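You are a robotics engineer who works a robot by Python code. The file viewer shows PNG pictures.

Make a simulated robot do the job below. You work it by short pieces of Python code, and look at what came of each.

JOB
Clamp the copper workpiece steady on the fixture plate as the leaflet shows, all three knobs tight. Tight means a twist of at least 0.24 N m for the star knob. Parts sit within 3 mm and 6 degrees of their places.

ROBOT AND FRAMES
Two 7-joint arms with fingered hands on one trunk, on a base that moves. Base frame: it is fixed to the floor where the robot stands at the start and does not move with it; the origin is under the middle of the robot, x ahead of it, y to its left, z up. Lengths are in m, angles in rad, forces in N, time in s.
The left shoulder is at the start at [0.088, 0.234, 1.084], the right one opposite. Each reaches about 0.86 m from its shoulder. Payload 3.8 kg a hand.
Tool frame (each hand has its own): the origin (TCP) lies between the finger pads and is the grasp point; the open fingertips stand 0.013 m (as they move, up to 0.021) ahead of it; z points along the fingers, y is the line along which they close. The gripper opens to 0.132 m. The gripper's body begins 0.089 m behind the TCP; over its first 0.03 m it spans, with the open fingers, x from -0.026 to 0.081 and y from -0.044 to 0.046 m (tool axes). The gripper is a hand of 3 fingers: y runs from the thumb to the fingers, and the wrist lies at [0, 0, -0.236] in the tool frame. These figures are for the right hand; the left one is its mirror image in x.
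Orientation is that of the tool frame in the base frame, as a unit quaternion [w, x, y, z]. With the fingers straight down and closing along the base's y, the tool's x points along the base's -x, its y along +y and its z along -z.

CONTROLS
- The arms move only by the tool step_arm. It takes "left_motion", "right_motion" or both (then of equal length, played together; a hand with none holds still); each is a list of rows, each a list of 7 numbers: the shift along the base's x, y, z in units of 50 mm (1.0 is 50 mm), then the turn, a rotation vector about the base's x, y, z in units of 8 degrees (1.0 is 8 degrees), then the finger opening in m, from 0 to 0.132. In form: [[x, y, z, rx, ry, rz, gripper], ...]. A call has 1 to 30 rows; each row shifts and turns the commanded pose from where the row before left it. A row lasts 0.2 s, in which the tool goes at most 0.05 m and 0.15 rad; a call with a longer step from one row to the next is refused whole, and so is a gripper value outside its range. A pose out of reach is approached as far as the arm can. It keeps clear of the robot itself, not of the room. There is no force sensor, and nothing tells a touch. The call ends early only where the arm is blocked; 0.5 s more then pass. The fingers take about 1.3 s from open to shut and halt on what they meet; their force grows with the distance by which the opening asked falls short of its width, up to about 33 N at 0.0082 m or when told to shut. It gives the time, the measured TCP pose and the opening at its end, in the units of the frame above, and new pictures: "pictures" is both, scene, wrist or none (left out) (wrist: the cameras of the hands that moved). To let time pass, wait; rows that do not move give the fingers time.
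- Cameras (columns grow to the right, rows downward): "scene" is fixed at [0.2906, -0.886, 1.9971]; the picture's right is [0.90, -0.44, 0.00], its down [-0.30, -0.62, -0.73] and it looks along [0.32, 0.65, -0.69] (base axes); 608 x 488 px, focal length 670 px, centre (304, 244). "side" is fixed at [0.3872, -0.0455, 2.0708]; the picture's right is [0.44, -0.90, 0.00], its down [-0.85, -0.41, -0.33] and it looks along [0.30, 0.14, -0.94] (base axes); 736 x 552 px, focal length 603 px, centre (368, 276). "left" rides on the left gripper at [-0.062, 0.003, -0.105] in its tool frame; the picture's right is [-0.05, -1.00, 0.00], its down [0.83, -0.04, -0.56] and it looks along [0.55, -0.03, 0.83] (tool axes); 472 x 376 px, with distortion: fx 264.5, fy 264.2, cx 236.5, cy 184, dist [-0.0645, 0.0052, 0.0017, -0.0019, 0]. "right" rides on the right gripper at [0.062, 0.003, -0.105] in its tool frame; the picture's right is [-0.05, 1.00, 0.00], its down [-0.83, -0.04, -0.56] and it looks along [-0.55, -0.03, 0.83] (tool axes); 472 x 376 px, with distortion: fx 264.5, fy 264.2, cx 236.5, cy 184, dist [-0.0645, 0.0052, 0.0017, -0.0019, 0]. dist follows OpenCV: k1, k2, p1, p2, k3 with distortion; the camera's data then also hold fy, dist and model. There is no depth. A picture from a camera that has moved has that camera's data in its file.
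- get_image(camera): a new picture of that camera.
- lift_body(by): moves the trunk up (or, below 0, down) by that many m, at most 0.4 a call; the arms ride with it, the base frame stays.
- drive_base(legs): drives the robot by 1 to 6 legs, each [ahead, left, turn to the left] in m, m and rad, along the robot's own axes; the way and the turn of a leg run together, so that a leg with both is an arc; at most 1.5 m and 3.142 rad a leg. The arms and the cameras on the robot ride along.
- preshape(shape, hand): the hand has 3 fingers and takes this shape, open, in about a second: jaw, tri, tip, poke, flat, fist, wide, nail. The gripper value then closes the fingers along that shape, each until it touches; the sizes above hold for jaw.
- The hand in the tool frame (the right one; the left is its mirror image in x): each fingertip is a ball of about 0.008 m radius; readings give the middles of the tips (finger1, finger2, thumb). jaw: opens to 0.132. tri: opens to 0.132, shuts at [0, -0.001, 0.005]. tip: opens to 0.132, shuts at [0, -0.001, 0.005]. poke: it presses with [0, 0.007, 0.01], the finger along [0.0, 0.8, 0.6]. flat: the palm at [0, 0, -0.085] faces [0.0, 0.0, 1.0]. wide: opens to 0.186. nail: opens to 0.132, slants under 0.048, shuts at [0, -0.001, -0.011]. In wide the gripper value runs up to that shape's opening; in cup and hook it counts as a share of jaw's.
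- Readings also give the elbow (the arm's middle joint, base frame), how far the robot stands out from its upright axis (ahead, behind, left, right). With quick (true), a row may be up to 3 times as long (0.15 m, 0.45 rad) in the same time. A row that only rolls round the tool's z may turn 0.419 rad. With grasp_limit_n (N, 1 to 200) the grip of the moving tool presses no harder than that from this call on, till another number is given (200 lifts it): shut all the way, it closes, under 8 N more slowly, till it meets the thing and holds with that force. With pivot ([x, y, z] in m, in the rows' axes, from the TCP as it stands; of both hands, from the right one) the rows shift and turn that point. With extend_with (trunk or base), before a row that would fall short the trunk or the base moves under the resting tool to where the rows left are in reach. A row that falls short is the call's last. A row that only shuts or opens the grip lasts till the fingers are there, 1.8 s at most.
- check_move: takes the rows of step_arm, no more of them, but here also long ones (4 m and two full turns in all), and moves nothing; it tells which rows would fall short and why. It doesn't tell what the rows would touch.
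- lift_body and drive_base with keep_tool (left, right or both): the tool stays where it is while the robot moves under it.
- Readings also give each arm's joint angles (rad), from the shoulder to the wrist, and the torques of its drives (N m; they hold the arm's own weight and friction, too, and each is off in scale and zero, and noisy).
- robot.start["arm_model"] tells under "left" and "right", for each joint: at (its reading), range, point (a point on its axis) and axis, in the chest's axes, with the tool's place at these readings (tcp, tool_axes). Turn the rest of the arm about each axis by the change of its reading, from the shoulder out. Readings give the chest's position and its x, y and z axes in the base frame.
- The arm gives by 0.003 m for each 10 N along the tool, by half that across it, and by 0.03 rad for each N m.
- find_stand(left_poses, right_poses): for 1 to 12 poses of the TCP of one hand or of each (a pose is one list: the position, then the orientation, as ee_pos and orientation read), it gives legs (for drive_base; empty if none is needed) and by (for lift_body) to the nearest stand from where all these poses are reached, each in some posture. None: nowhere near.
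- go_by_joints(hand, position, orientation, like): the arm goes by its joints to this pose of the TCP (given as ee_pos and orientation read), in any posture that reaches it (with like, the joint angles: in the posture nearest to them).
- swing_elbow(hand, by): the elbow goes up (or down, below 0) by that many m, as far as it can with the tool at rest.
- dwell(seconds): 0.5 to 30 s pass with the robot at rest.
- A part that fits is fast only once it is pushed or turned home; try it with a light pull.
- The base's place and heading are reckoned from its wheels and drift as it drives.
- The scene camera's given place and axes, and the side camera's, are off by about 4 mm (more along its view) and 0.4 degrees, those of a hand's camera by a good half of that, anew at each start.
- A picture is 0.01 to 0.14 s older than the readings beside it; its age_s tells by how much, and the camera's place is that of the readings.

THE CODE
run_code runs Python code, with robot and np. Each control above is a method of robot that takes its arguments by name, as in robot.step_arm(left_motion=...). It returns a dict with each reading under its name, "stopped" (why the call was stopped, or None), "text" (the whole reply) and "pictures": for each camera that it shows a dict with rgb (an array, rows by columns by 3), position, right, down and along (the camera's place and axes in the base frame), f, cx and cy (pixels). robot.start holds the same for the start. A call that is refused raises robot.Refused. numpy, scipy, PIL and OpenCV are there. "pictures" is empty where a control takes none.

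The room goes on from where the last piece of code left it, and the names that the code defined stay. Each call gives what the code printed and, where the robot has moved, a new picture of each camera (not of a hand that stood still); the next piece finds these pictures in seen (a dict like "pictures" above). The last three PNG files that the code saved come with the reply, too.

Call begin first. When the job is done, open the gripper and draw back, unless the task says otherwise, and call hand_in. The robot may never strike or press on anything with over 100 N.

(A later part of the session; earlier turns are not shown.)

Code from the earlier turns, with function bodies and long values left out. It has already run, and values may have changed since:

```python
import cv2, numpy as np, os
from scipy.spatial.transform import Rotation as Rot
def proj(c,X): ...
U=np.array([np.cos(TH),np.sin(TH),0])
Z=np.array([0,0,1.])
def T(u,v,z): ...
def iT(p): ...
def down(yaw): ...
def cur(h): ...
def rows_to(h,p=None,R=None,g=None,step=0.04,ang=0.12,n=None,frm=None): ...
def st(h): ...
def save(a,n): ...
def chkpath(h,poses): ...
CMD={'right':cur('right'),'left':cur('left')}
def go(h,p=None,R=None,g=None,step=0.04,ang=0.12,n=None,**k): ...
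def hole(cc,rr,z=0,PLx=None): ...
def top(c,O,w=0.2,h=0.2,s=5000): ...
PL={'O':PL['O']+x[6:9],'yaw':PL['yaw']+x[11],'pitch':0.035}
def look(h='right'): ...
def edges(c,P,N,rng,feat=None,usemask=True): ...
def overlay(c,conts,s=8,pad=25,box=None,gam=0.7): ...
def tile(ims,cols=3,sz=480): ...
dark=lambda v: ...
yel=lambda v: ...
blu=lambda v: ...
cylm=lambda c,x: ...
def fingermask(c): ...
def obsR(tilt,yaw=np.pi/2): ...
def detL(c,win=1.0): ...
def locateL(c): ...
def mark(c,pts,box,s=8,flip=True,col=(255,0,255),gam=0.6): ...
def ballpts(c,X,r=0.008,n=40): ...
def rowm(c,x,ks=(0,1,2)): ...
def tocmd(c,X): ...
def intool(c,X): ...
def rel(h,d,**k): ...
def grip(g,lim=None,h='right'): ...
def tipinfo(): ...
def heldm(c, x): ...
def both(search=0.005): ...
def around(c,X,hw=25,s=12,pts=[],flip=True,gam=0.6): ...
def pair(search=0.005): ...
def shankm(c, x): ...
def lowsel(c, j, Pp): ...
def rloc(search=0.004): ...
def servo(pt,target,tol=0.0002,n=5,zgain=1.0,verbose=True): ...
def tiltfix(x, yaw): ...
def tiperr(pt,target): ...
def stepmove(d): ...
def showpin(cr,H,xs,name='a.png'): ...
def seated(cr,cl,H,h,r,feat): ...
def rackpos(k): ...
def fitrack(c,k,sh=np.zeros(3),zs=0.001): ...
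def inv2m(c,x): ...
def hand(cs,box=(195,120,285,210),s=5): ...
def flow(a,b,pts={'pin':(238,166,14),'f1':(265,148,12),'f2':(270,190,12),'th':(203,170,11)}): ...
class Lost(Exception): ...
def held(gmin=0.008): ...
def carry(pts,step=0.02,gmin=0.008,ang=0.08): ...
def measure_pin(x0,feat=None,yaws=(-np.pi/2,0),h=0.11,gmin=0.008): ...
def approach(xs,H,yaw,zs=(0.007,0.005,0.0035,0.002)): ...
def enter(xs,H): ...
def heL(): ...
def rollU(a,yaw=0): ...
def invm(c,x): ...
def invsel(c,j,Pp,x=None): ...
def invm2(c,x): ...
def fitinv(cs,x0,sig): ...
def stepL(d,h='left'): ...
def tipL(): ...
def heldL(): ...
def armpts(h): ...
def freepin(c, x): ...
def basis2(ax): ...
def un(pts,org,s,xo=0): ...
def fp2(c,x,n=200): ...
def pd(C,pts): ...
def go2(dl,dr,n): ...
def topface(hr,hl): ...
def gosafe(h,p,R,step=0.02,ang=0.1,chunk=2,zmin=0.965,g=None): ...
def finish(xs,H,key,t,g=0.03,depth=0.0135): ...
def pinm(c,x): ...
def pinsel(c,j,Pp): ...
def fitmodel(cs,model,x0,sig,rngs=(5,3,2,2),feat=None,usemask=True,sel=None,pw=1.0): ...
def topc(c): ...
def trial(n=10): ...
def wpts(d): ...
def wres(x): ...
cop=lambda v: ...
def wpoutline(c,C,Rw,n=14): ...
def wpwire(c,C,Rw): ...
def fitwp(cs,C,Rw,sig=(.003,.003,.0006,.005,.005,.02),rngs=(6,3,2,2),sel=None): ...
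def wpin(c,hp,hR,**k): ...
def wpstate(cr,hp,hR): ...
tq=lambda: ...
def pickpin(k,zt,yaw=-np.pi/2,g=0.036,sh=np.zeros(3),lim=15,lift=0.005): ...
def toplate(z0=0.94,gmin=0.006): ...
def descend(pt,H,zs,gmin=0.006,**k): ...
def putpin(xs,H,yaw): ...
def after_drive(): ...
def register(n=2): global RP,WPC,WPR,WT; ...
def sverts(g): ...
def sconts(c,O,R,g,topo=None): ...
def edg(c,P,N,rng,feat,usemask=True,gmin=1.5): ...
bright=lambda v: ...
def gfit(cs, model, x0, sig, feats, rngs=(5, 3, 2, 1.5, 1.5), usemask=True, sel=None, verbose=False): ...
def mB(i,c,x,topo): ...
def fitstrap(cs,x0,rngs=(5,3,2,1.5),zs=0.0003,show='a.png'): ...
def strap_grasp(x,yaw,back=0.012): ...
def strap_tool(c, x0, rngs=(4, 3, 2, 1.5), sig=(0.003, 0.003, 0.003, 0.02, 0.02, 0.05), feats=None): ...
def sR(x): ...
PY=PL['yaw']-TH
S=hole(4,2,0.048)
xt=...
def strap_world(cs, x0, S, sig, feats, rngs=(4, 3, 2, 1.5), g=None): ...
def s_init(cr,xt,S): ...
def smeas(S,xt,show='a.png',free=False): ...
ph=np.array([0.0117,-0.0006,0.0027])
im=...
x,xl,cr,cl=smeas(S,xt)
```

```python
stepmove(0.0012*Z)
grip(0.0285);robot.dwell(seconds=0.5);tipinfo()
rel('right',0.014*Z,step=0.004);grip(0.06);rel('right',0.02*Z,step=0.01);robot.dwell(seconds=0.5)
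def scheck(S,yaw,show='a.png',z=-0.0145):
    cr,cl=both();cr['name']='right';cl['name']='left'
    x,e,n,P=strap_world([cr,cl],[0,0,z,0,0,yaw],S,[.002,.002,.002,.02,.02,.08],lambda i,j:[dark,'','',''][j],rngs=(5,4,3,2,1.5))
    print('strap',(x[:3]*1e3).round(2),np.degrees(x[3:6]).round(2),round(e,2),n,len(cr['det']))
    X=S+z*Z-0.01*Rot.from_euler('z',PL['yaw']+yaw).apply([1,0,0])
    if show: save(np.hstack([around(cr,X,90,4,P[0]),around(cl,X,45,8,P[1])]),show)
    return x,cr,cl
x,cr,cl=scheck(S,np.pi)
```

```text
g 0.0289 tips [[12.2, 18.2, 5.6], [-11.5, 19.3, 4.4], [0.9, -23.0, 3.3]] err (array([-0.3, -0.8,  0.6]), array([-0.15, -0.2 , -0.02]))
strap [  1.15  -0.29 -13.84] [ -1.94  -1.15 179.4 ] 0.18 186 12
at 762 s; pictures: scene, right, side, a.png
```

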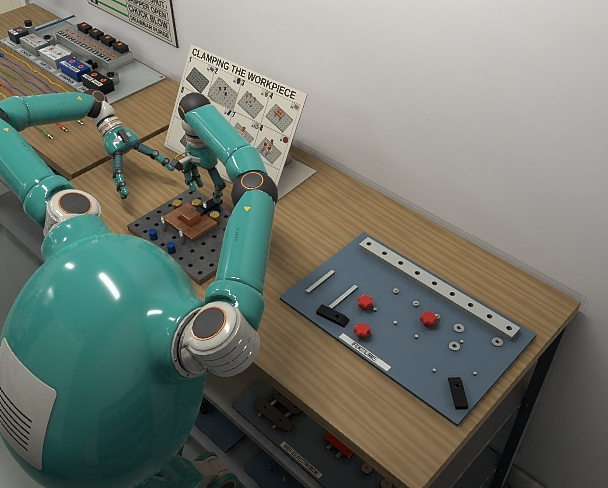

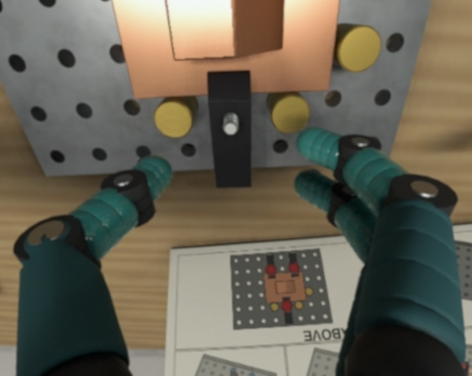

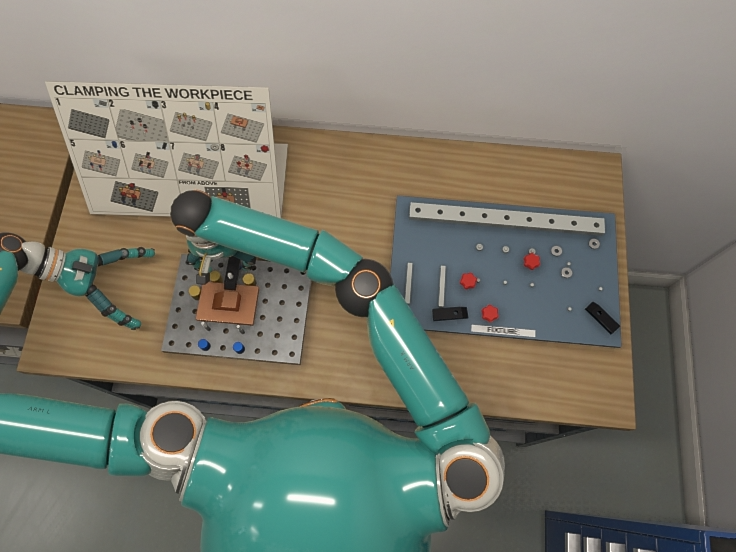

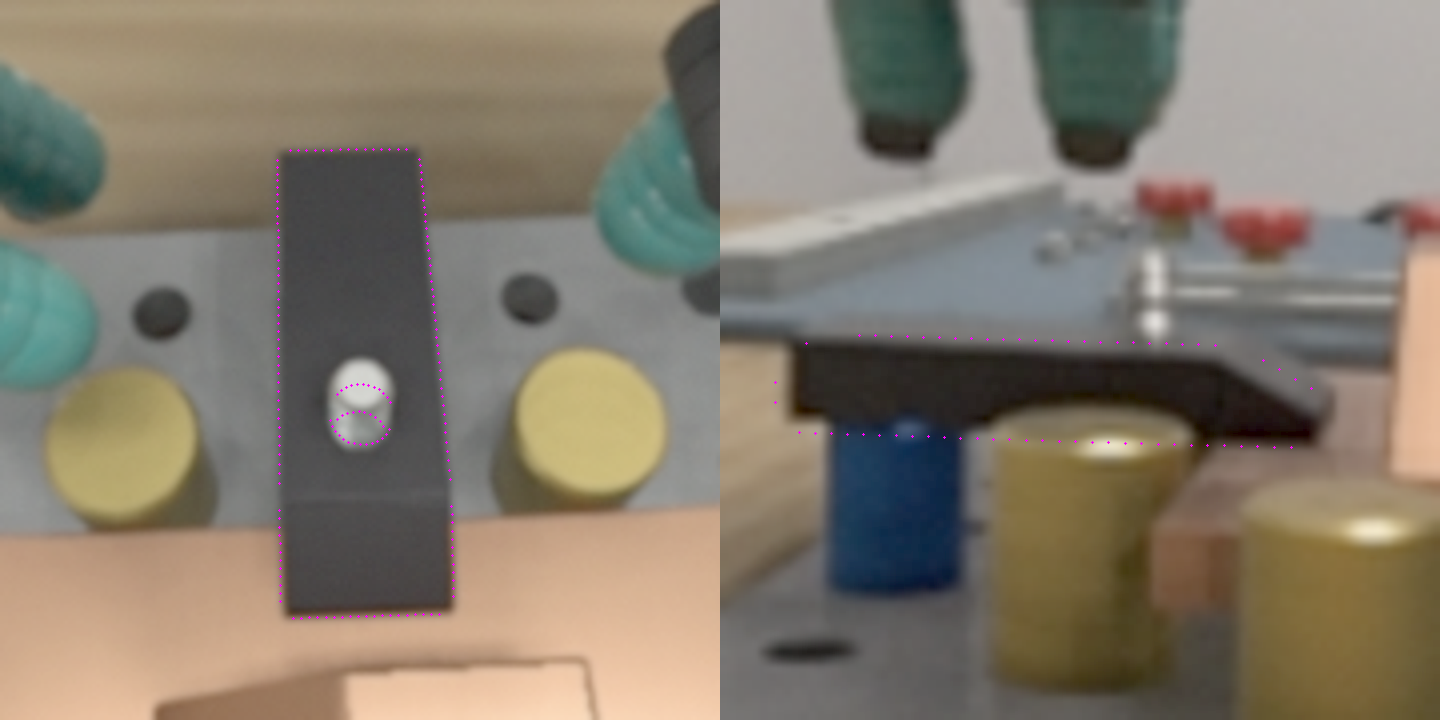

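```python
go('right',T(0.74,0.10,0.99),down(0),g=0.07)
go('right',T(0.72,-0.15,0.99),down(0))
go('right',T(0.70,-0.31,0.94),down(0));robot.dwell(seconds=0.5);cA=[look('right')]
go('right',T(0.70,-0.33,0.935),down(-np.pi/2));robot.dwell(seconds=0.5);cA.append(look('right'));st('right')
xA=fitstrap(cA,[0.700,-0.331,0.8792,-np.pi/2],rngs=(8,5,3,2,1.5),show='b.png')
save(np.hstack([np.clip(255*(top(c,T(0.71,-0.33,0.879),0.16,0.14,5000)/255.)**0.7,0,255).astype('u1') for c in cA]),'a.png')
```

```text
right uvz [ 0.6998 -0.331   0.935 ] rot [ -0.13   0.02 -90.14] g 0.0691 q [1.927, 1.508, -1.133, 2.246, 1.869, -1.613, 1.208]
strap [ 0.7006 -0.3334  0.8772 -1.4074] 0.3068926984366058 261
at 771 s; pictures: scene, right, side, b.png, a.png
```

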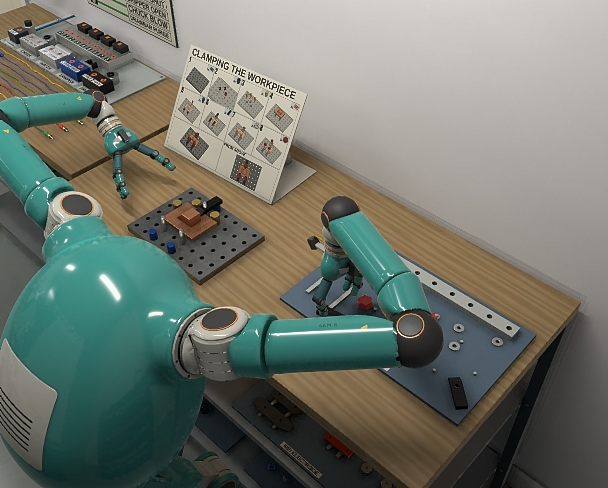

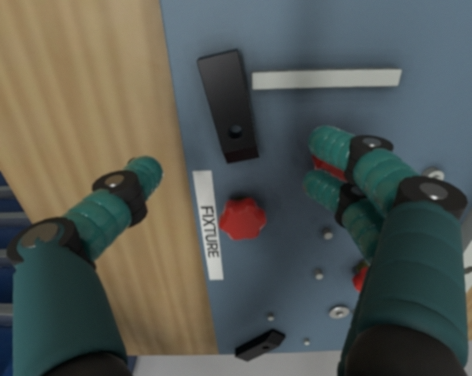

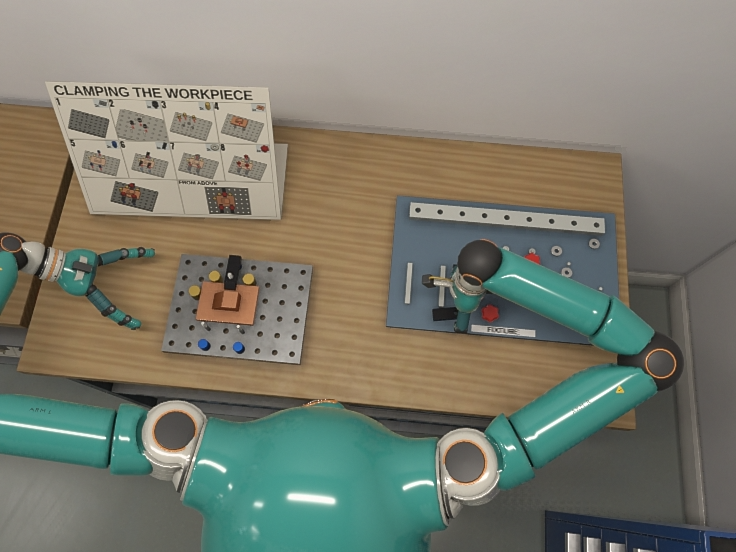

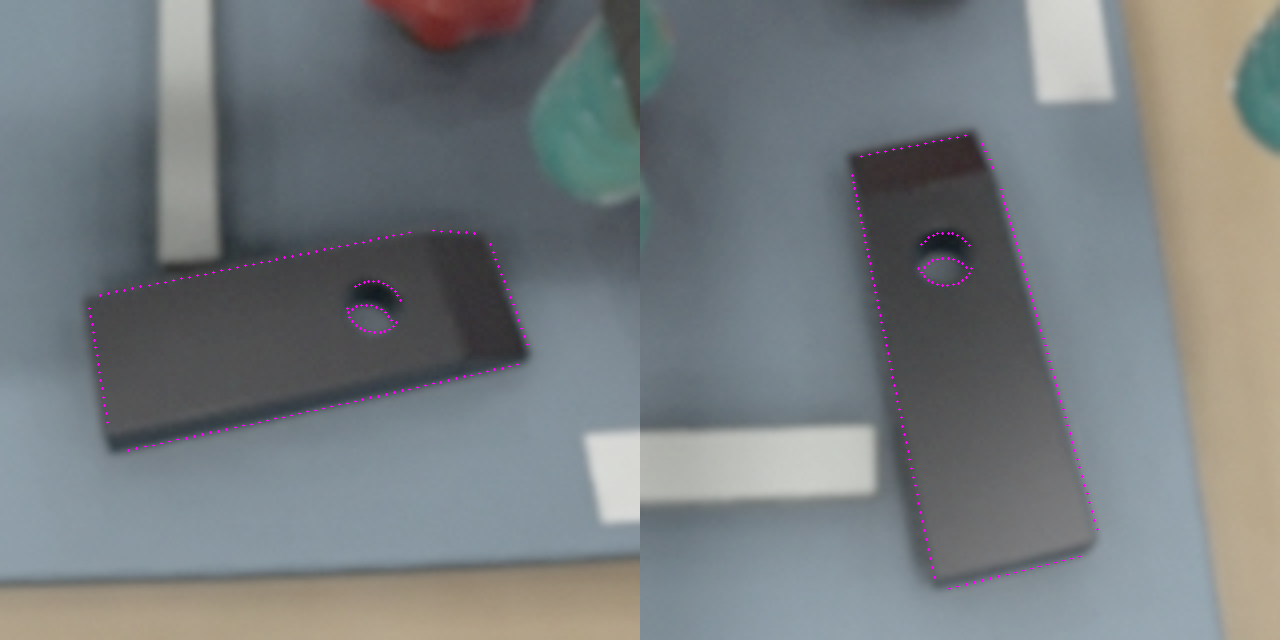

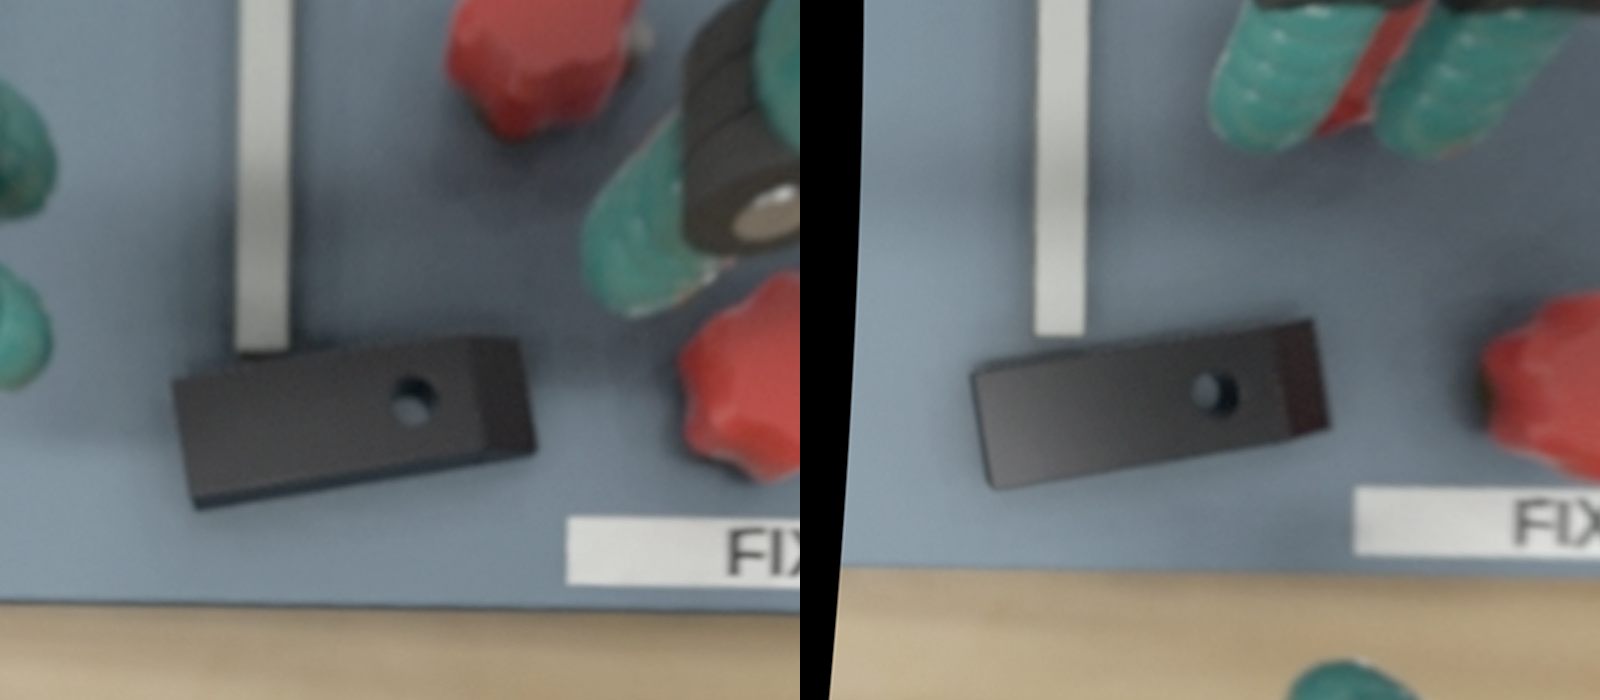

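```python
yA=xA[3]+np.pi
pg,Rg=strap_grasp(xA,yA,back=0.010);print(iT(pg),yA)
S=hole(3,5,0.048)
pts=[(T(0.70,-0.325,0.94),down(0)),(pg+0.94*Z,Rg),(pg+0.883*Z,Rg),(pg+0.93*Z,Rg),(T(0.66,-0.1,0.93),down(2.4)),(T(0.62,0.0,0.965),down(2.9)),(S+0.04*Z-0.011*U,down(np.pi+PY)),(S-0.015*Z-0.011*U,down(np.pi+PY))]
frm=cur('right');rows=[]
for p,R in pts:
    rows+=rows_to('right',p,R,step=0.12,ang=0.5,frm=frm);frm=(p,R)
print(len(rows));r=robot.check_move(right_motion=rows);print(r['text'][:1500]);print([j['range'] for j in robot.start['arm_model']['right']['joints']] if 'joints' in robot.start['arm_model']['right'] else robot.start['arm_model']['right'])
```

```text
[ 0.6985 -0.3236  0.    ] 1.7341883222132175
16
every row is in reach
right fingertips at the last pose, as now bent (base frame): [[0.539, 0.338, 0.905], [0.516, 0.331, 0.905], [0.497, 0.415, 0.906]]
{'at': [2.15025, 1.28788, -0.86411, 1.95931, 2.11202, -2.0101, -0.22358], 'range': [[-1.15192, 2.96706], [-0.40143, 2.56563], [-2.56563, 2.56563], [0.03491, 2.51327], [-2.86234, 2.86234], [-2.00713, 2.00713], [-3.00197, 3.00197]], 'point': [[0.02, -0.1739, 0.0], [0.0371, -0.2336, 0.0302], [0.0816, -0.3021, 0.0819], [0.1908, -0.4424, 0.2241], [0.2042, -0.3703, 0.2917], [0.2018, -0.1918, 0.3869], [0.2266, -0.1918, 0.3378]], 'axis': [[0.0, -0.9553, 0.2955], [0.5476, -0.2473, -0.7994], [0.4606, -0.7085, 0.5347], [-0.8701, -0.2411, 0.43], [-0.0118, 0.8822, 0.4707], [0.8706, -0.2224, 0.4388], [0.4502, 0.0005, -0.893]], 'slides': [False, False, False, False, False, False, False], 'tcp': [0.3082, -0.1917, 0.1759], 'tool_axes': [[-0.893, 0.0007, -0.4502], [0.0004, 1.0, 0.0008], [0.4502, 0.0005, -0.893]]}
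at 771 s; pictures: scene, side
```

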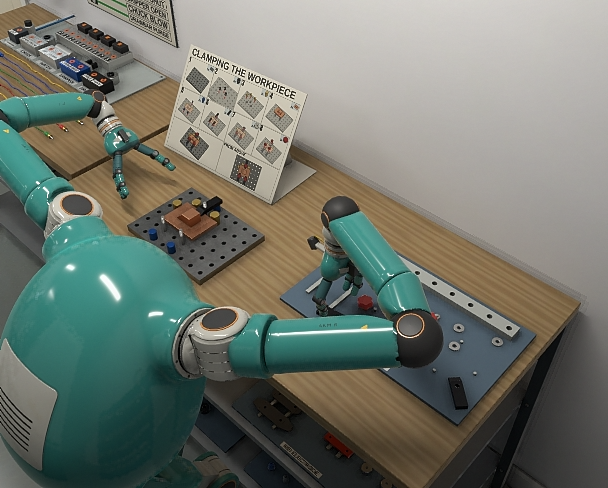

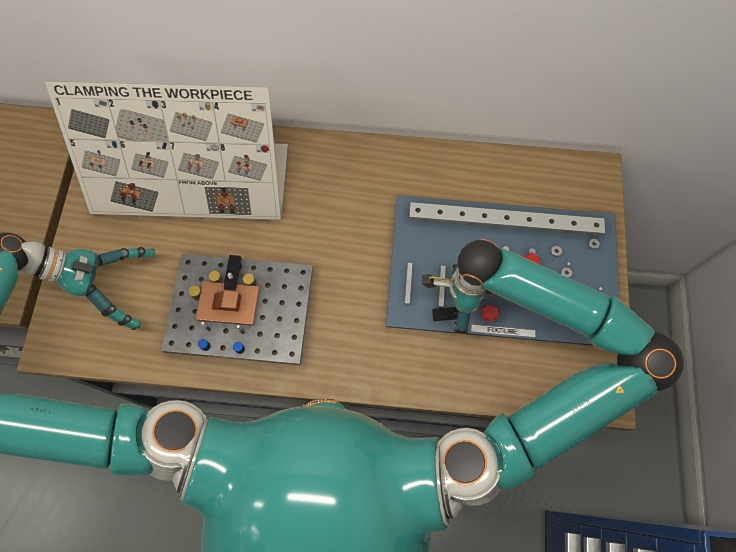

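```python
pg,Rg=strap_grasp(xA,yA,back=0.009)
go('right',T(0.70,-0.325,0.945),down(0),g=0.05)
go('right',pg+0.94*Z,Rg,g=0.034)
go('right',pg+0.908*Z,Rg,step=0.012);robot.dwell(seconds=0.5)
def sview(xt,sig=(.003,.003,.003,.002,.002,.05),rngs=(4,3,2,1.5),show=None):
    c=look('right');xt,e,n,P=strap_tool(c,xt,rngs=rngs,sig=sig)
    print((xt[:3]*1e3).round(1),np.degrees(xt[3:]).round(1),round(e,2),n,'z',round(CMD['right'][0][2],4),round(cur('right')[0][2],4),tq()[:4])
    if show: save(around(c,c['tp']+c['tR'].apply([0,0,xt[2]]),110,4,P[0]),show)
    return xt
xt=sview(np.array([0.009,-0.0005,0.029,0,0,0]),rngs=(7,5,3,2,1.5),show='a.png');st('right')
```

```text
[ 6.5 -0.9 27.6] [-0.   0.1  0.1] 0.28 149 z 0.908 0.9078 [14.43  7.18  5.98 -3.75]
right uvz [ 0.6972 -0.3261  0.9078] rot [-0.02 -0.13 99.5 ] g 0.0342 q [1.707, 1.447, -0.953, 2.272, 1.777, -1.649, -2.056]
at 780 s; pictures: scene, right, side, a.png
```

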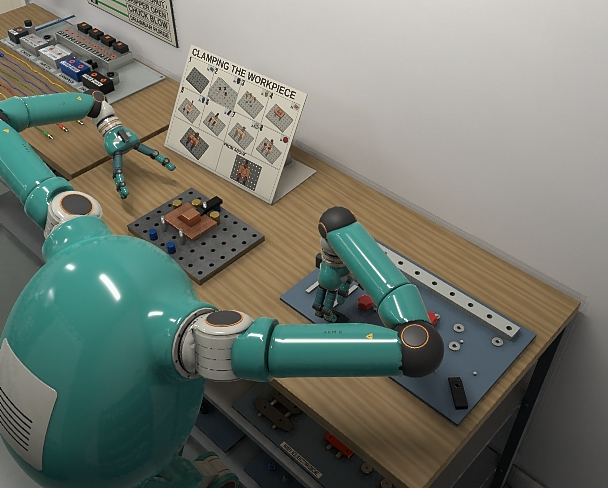

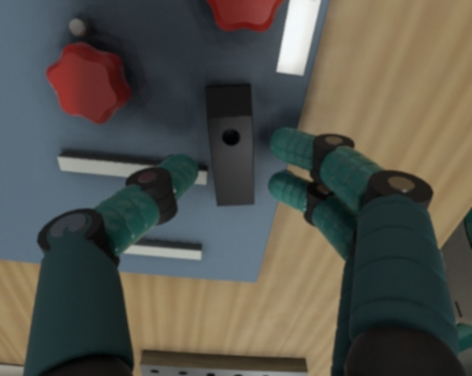

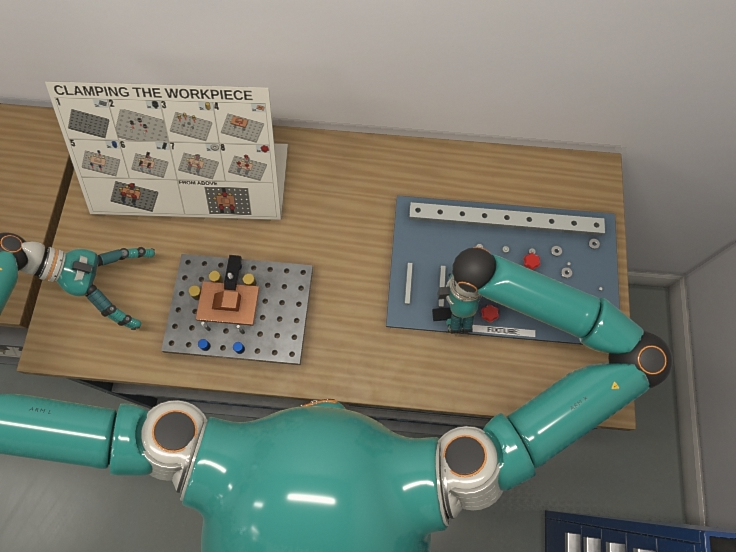

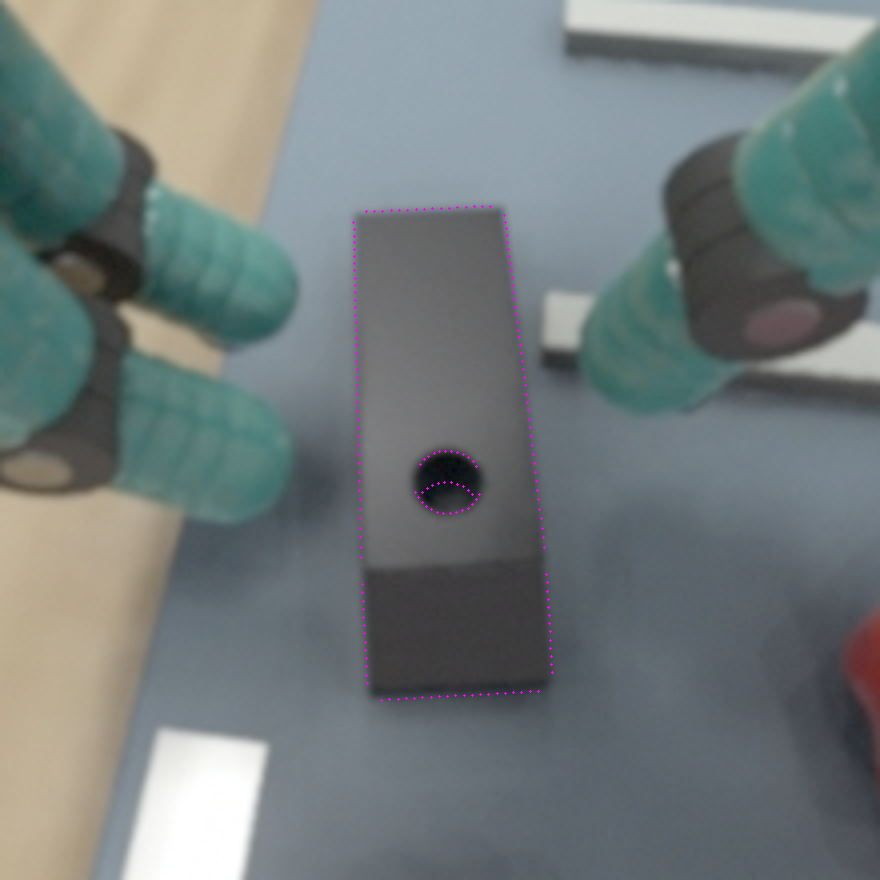

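```python
def sdown(xt,tx,zs=(0.014,0.008,0.0055,0.004,0.0032)):
    for k,z in enumerate(zs):
        d=np.array([xt[0]-tx,xt[1]+0.0005,xt[2]-z]) if k<2 else np.array([0,0,zprev-z]);zprev=z
        stepmove(CMD['right'][1].apply(d));xt=xt.copy();xt[:3]-=d;xt=sview(xt)
    return xt
def slift(xt):
    grip(0.0,18);tipinfo();xt=sview(xt,sig=(.003,.003,.003,.02,.02,.05))
    rel('right',0.004*Z,step=0.002);rel('right',0.016*Z,step=0.004);robot.dwell(seconds=0.5);tipinfo();held(0.018)
    return sview(xt,sig=(.003,.003,.003,.04,.04,.05),show='a.png')
xt=sdown(xt,0.009)
if xt[2]<0.0048: xt=slift(xt)
```

```text
[ 9.1 -0.2 13.5] [0.  0.2 0.1] 0.25 172 z 0.8944 0.8944 [14.83  6.61  6.15 -3.53]
[ 9.7 -0.3  7.6] [0.  0.2 0.2] 0.21 173 z 0.8889 0.8886 [14.29  7.84  5.84 -3.72]
[ 9.1 -1.1  5.3] [0.  0.3 0.2] 0.23 179 z 0.8864 0.8864 [15.09  8.23  6.   -3.37]
[ 9.  -1.1  4.2] [0.1 0.4 0.2] 0.24 179 z 0.8849 0.8856 [14.53  6.89  5.95 -3.31]
[ 9.1 -1.1  3. ] [0.1 0.5 0.3] 0.23 180 z 0.8841 0.884 [14.89  7.9   6.07 -3.4 ]
g 0.0224 tips [[11.7, 17.8, 4.9], [-12.0, 17.6, 5.0], [-0.4, -18.7, 2.8]] err (array([-1.5, -1.5, -0.5]), array([ 0.07, -0.09,  0.14]))
[9.2 0.8 2. ] [0.7 0.8 0.4] 0.1 109 z 0.8841 0.8836 [14.63  7.33  6.22 -3.7 ]
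g 0.0221 tips [[11.7, 17.8, 4.9], [-12.0, 17.6, 5.0], [-0.4, -18.7, 2.8]] err (array([-0.4, -1.1,  1.1]), array([ 0.07, -0.09,  0.14]))
[8.5 1.  3.2] [1.8 0.7 0.6] 0.15 134 z 0.9041 0.9052 [15.83  8.14  6.36 -4.04]
at 788 s; pictures: scene, right, side, a.png
```

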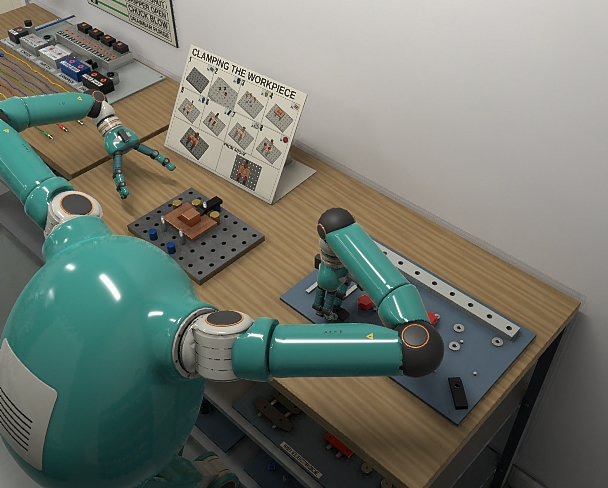

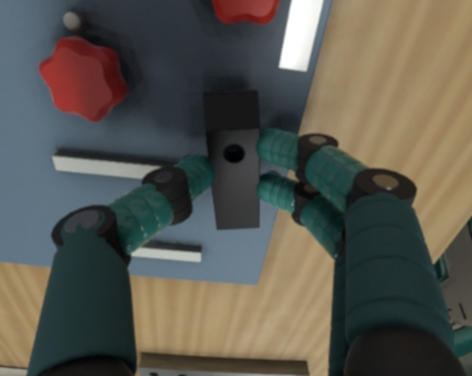

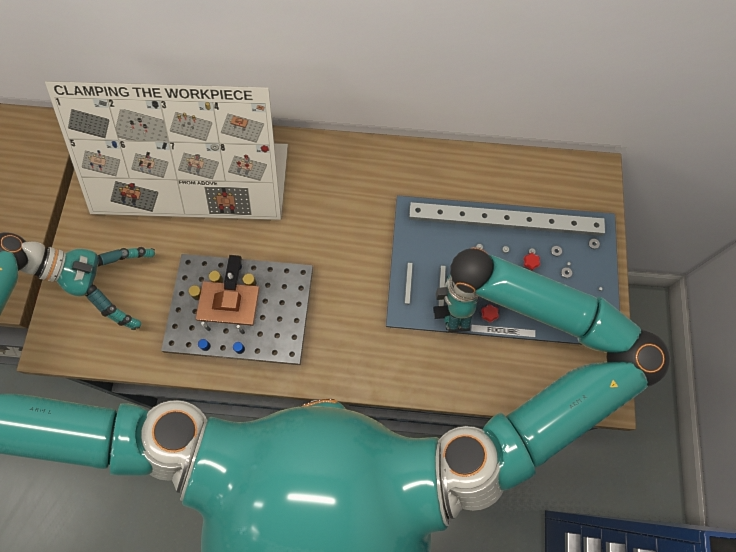

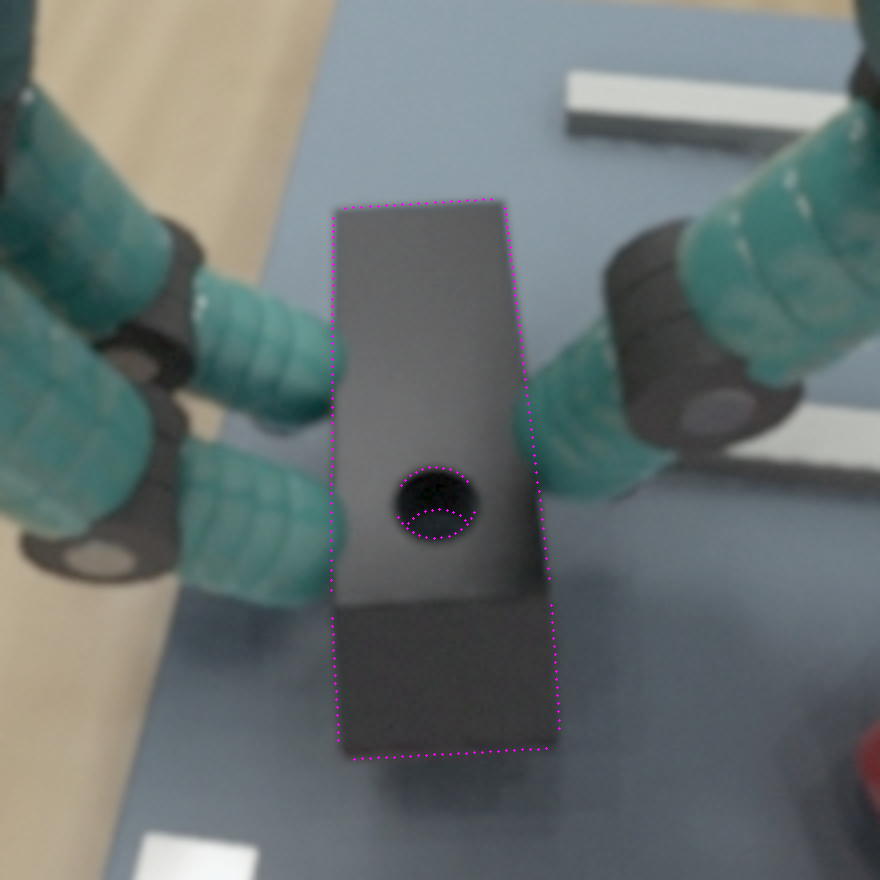

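```python
S=hole(3,5,0.048)
pts=[(T(0.695,-0.30,0.925),CMD['right'][1]),(T(0.67,-0.1,0.93),down(2.4)),(T(0.63,0.0,0.965),down(2.9)),(S+0.035*Z-0.009*U,down(np.pi+PY))]
print(chkpath('right',pts+[(S-0.015*Z-0.009*U,down(np.pi+PY))]))
carry(pts,gmin=0.018);robot.dwell(seconds=0.5);st('right')
xt=sview(xt,sig=(.003,.003,.003,.04,.04,.05))
x,xl,cr,cl=smeas(S,xt)
```

```text
every row is in reach
 g 0.0221 g 0.0221 g 0.0218 g 0.0218
right uvz [0.6144 0.1644 0.9607] rot [ -0.18   0.03 179.01] g 0.0218 q [2.391, -0.086, -1.131, 1.121, 1.717, -1.71, -2.96]
[8.3 0.3 4.5] [-0.   0.6  0.5] 0.19 146 z 0.9605 0.9607 [18.69 10.06  6.21 -3.7 ]
pred  [-1.21 -2.06 30.05] rot [ 0.14 -0.83 -0.64] 12 0.06
left  [ 0.94 -2.06 31.92] rot [ 0.14 -1.31 -0.64] 0.16 61
both  [-0.45 -2.26 31.63] rot [ 1.3  -1.58 -0.58] 0.24 190
at 796 s; pictures: scene, right, side, a.png
```

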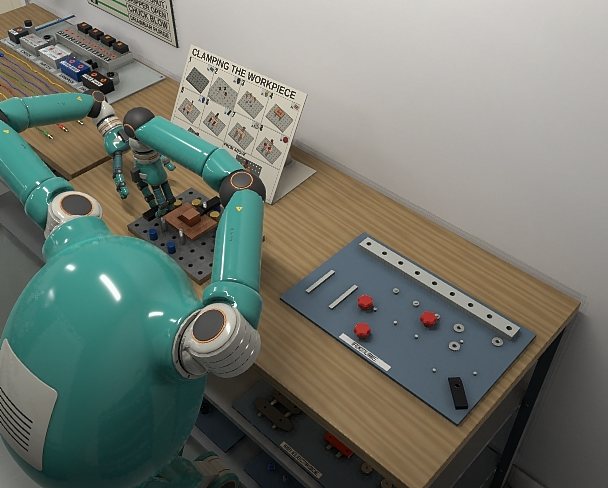

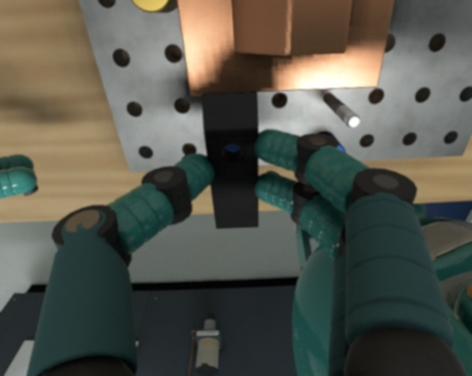

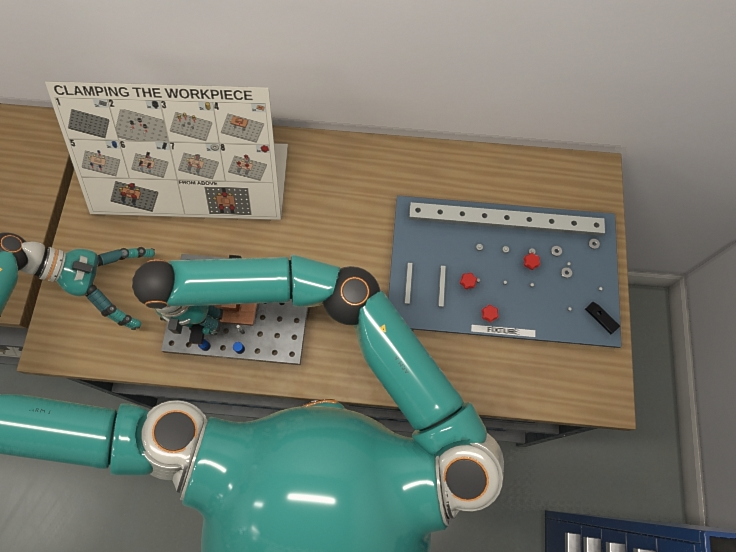

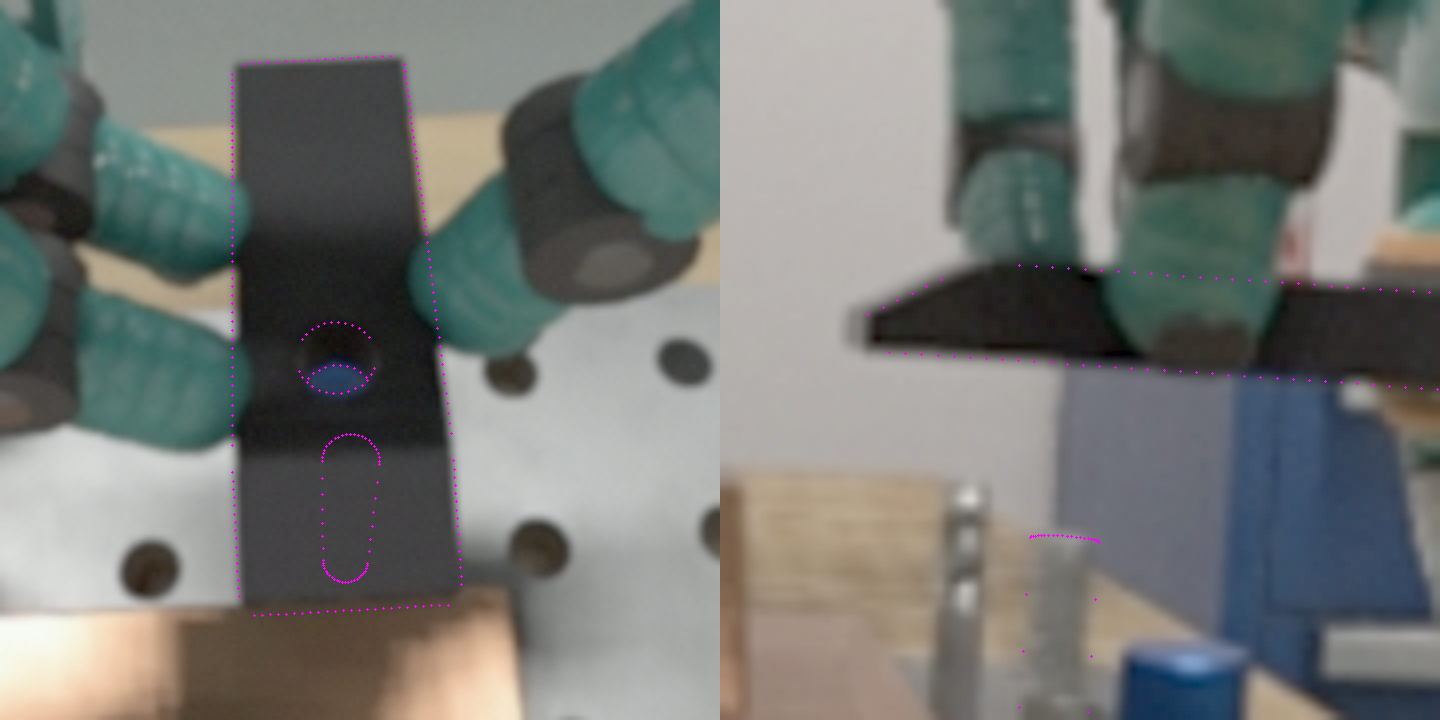

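```python
def sph(x,cr,S,off=0.0006):
    Rp=Rot.from_euler('z',PL['yaw']);R=Rp*Rot.from_euler('z',x[5])*Rot.from_rotvec([x[3],x[4],0])
    O=S+Rp.apply(x[:3]);ph=intool(cr,O+R.apply([off,0,0]))
    Rt=(cr['tR'].inv()*R*Rot.from_euler('x',np.pi).inv()).as_euler('ZYX')
    return ph,np.r_[intool(cr,O),Rt[2],Rt[1],Rt[0]]
def peek(cr,S,name='b.png'):
    th=np.linspace(0,6.28,30);save(np.hstack([around(cr,S,22,16,proj(cr,S+0.004*np.c_[np.cos(th),np.sin(th),0*th]),gam=0.5),around(cr,S,22,16,[],gam=0.4)]),name)
ph,xt=sph(x,cr,S);print(ph*1e3,xt)
cr,e=descend(ph,S,[0.022,0.016,0.0135,0.012],gain=1.0,gmin=0.018)
x,xl,cr,cl=smeas(S,xt);peek(cr,S);st('right')
```

```text
[9.6961 0.456  2.8756] [0.0091 0.0005 0.0029 0.0201 0.0243 0.0078]
 z22.0 [ 1.03  0.51 22.12] 11 0.059
 z16.0 [-0.76  0.03 16.47] 11 0.049
 z13.5 [-0.46  0.11 13.4 ] 10 0.046
 z12.0 [-0.51  0.19 11.71] 10 0.04
pred  [-1.09  0.19 11.71] rot [ 1.29 -1.64 -0.62] 10 0.042
left  [-3.6   0.19 11.47] rot [ 1.29 -1.2  -0.62] 0.26 55
both  [-1.14  0.13 11.36] rot [ 2.28 -1.39 -0.74] 0.23 164
right uvz [0.6146 0.1672 0.9402] rot [ -0.18   0.03 179.01] g 0.0218 q [2.356, -0.099, -1.155, 1.131, 1.691, -1.684, -2.953]
at 800 s; pictures: scene, right, side, a.png, b.png
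```

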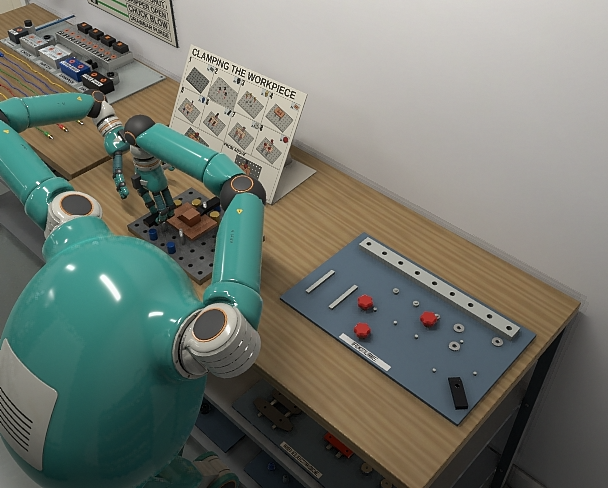

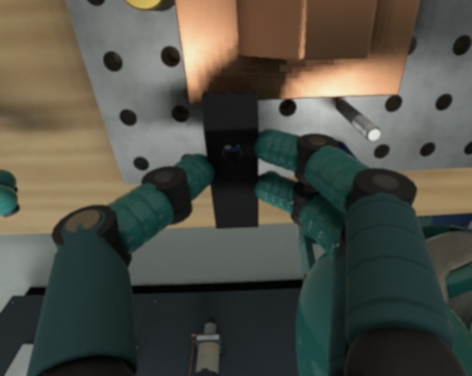

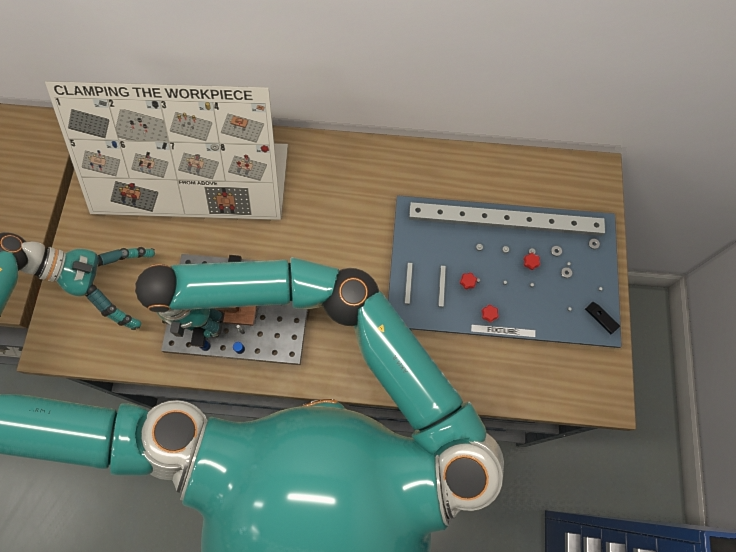

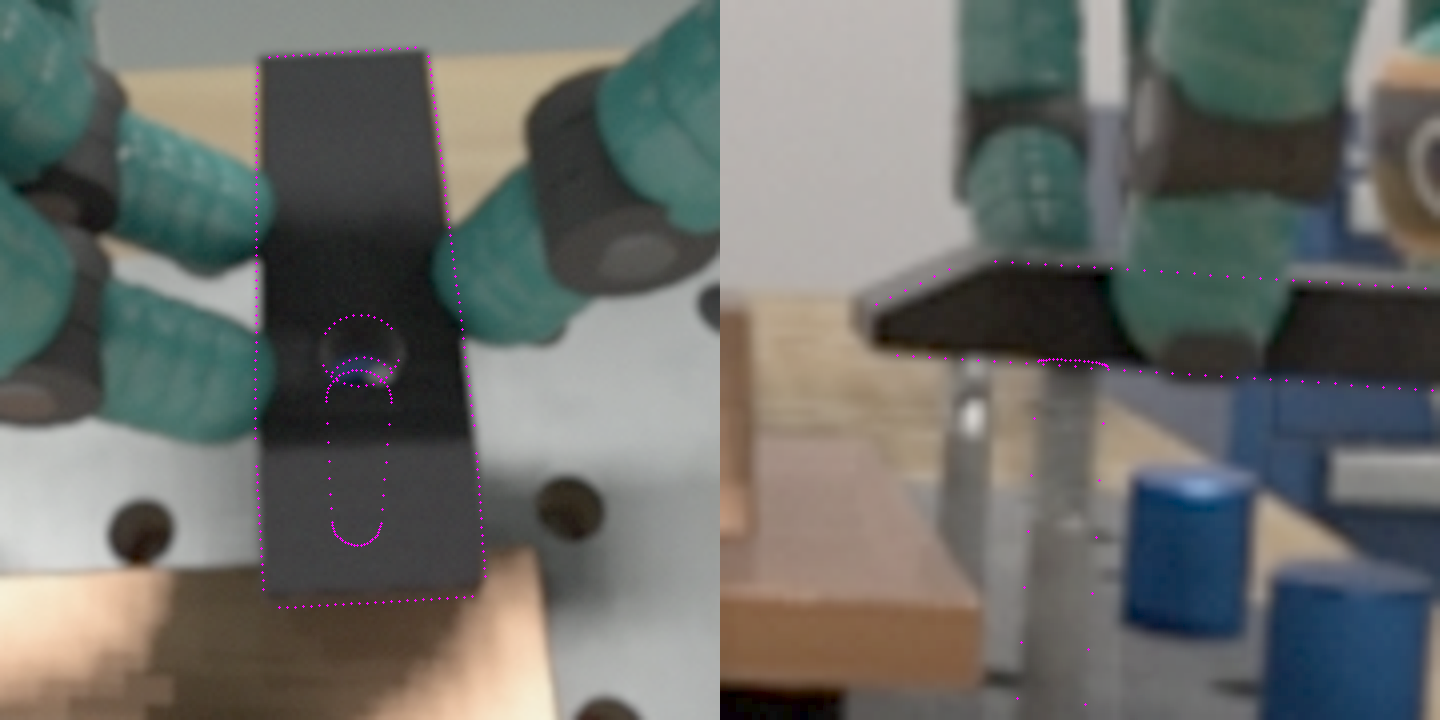

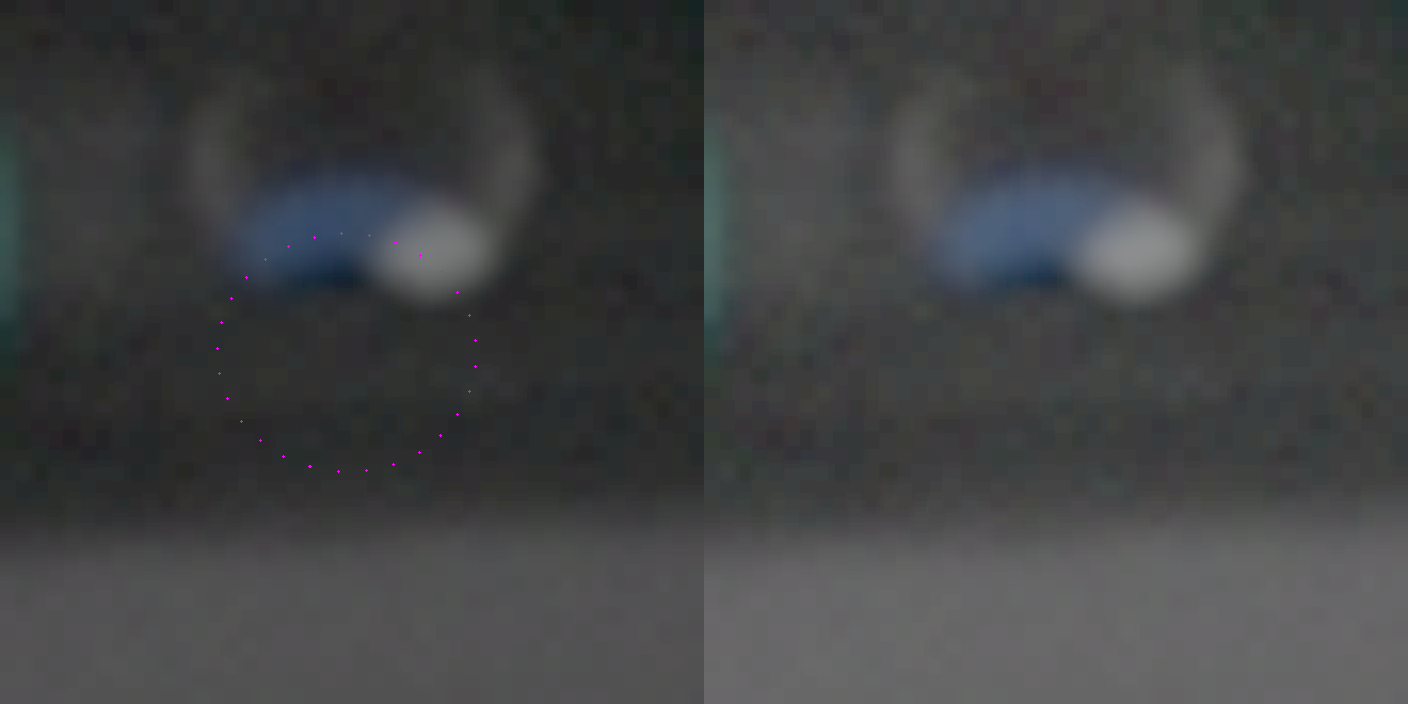

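```python
stepmove(T(0.0008,-0.0004,0.002));stepmove(T(0,0,-0.0022))
cr=rloc();print(iT(cr['tp']+cr['tR'].apply(ph)-S)*1e3);peek(cr,S)
```

```text
[ 1.0415  0.1681 11.8124]
at 802 s; pictures: scene, side, b.png
```

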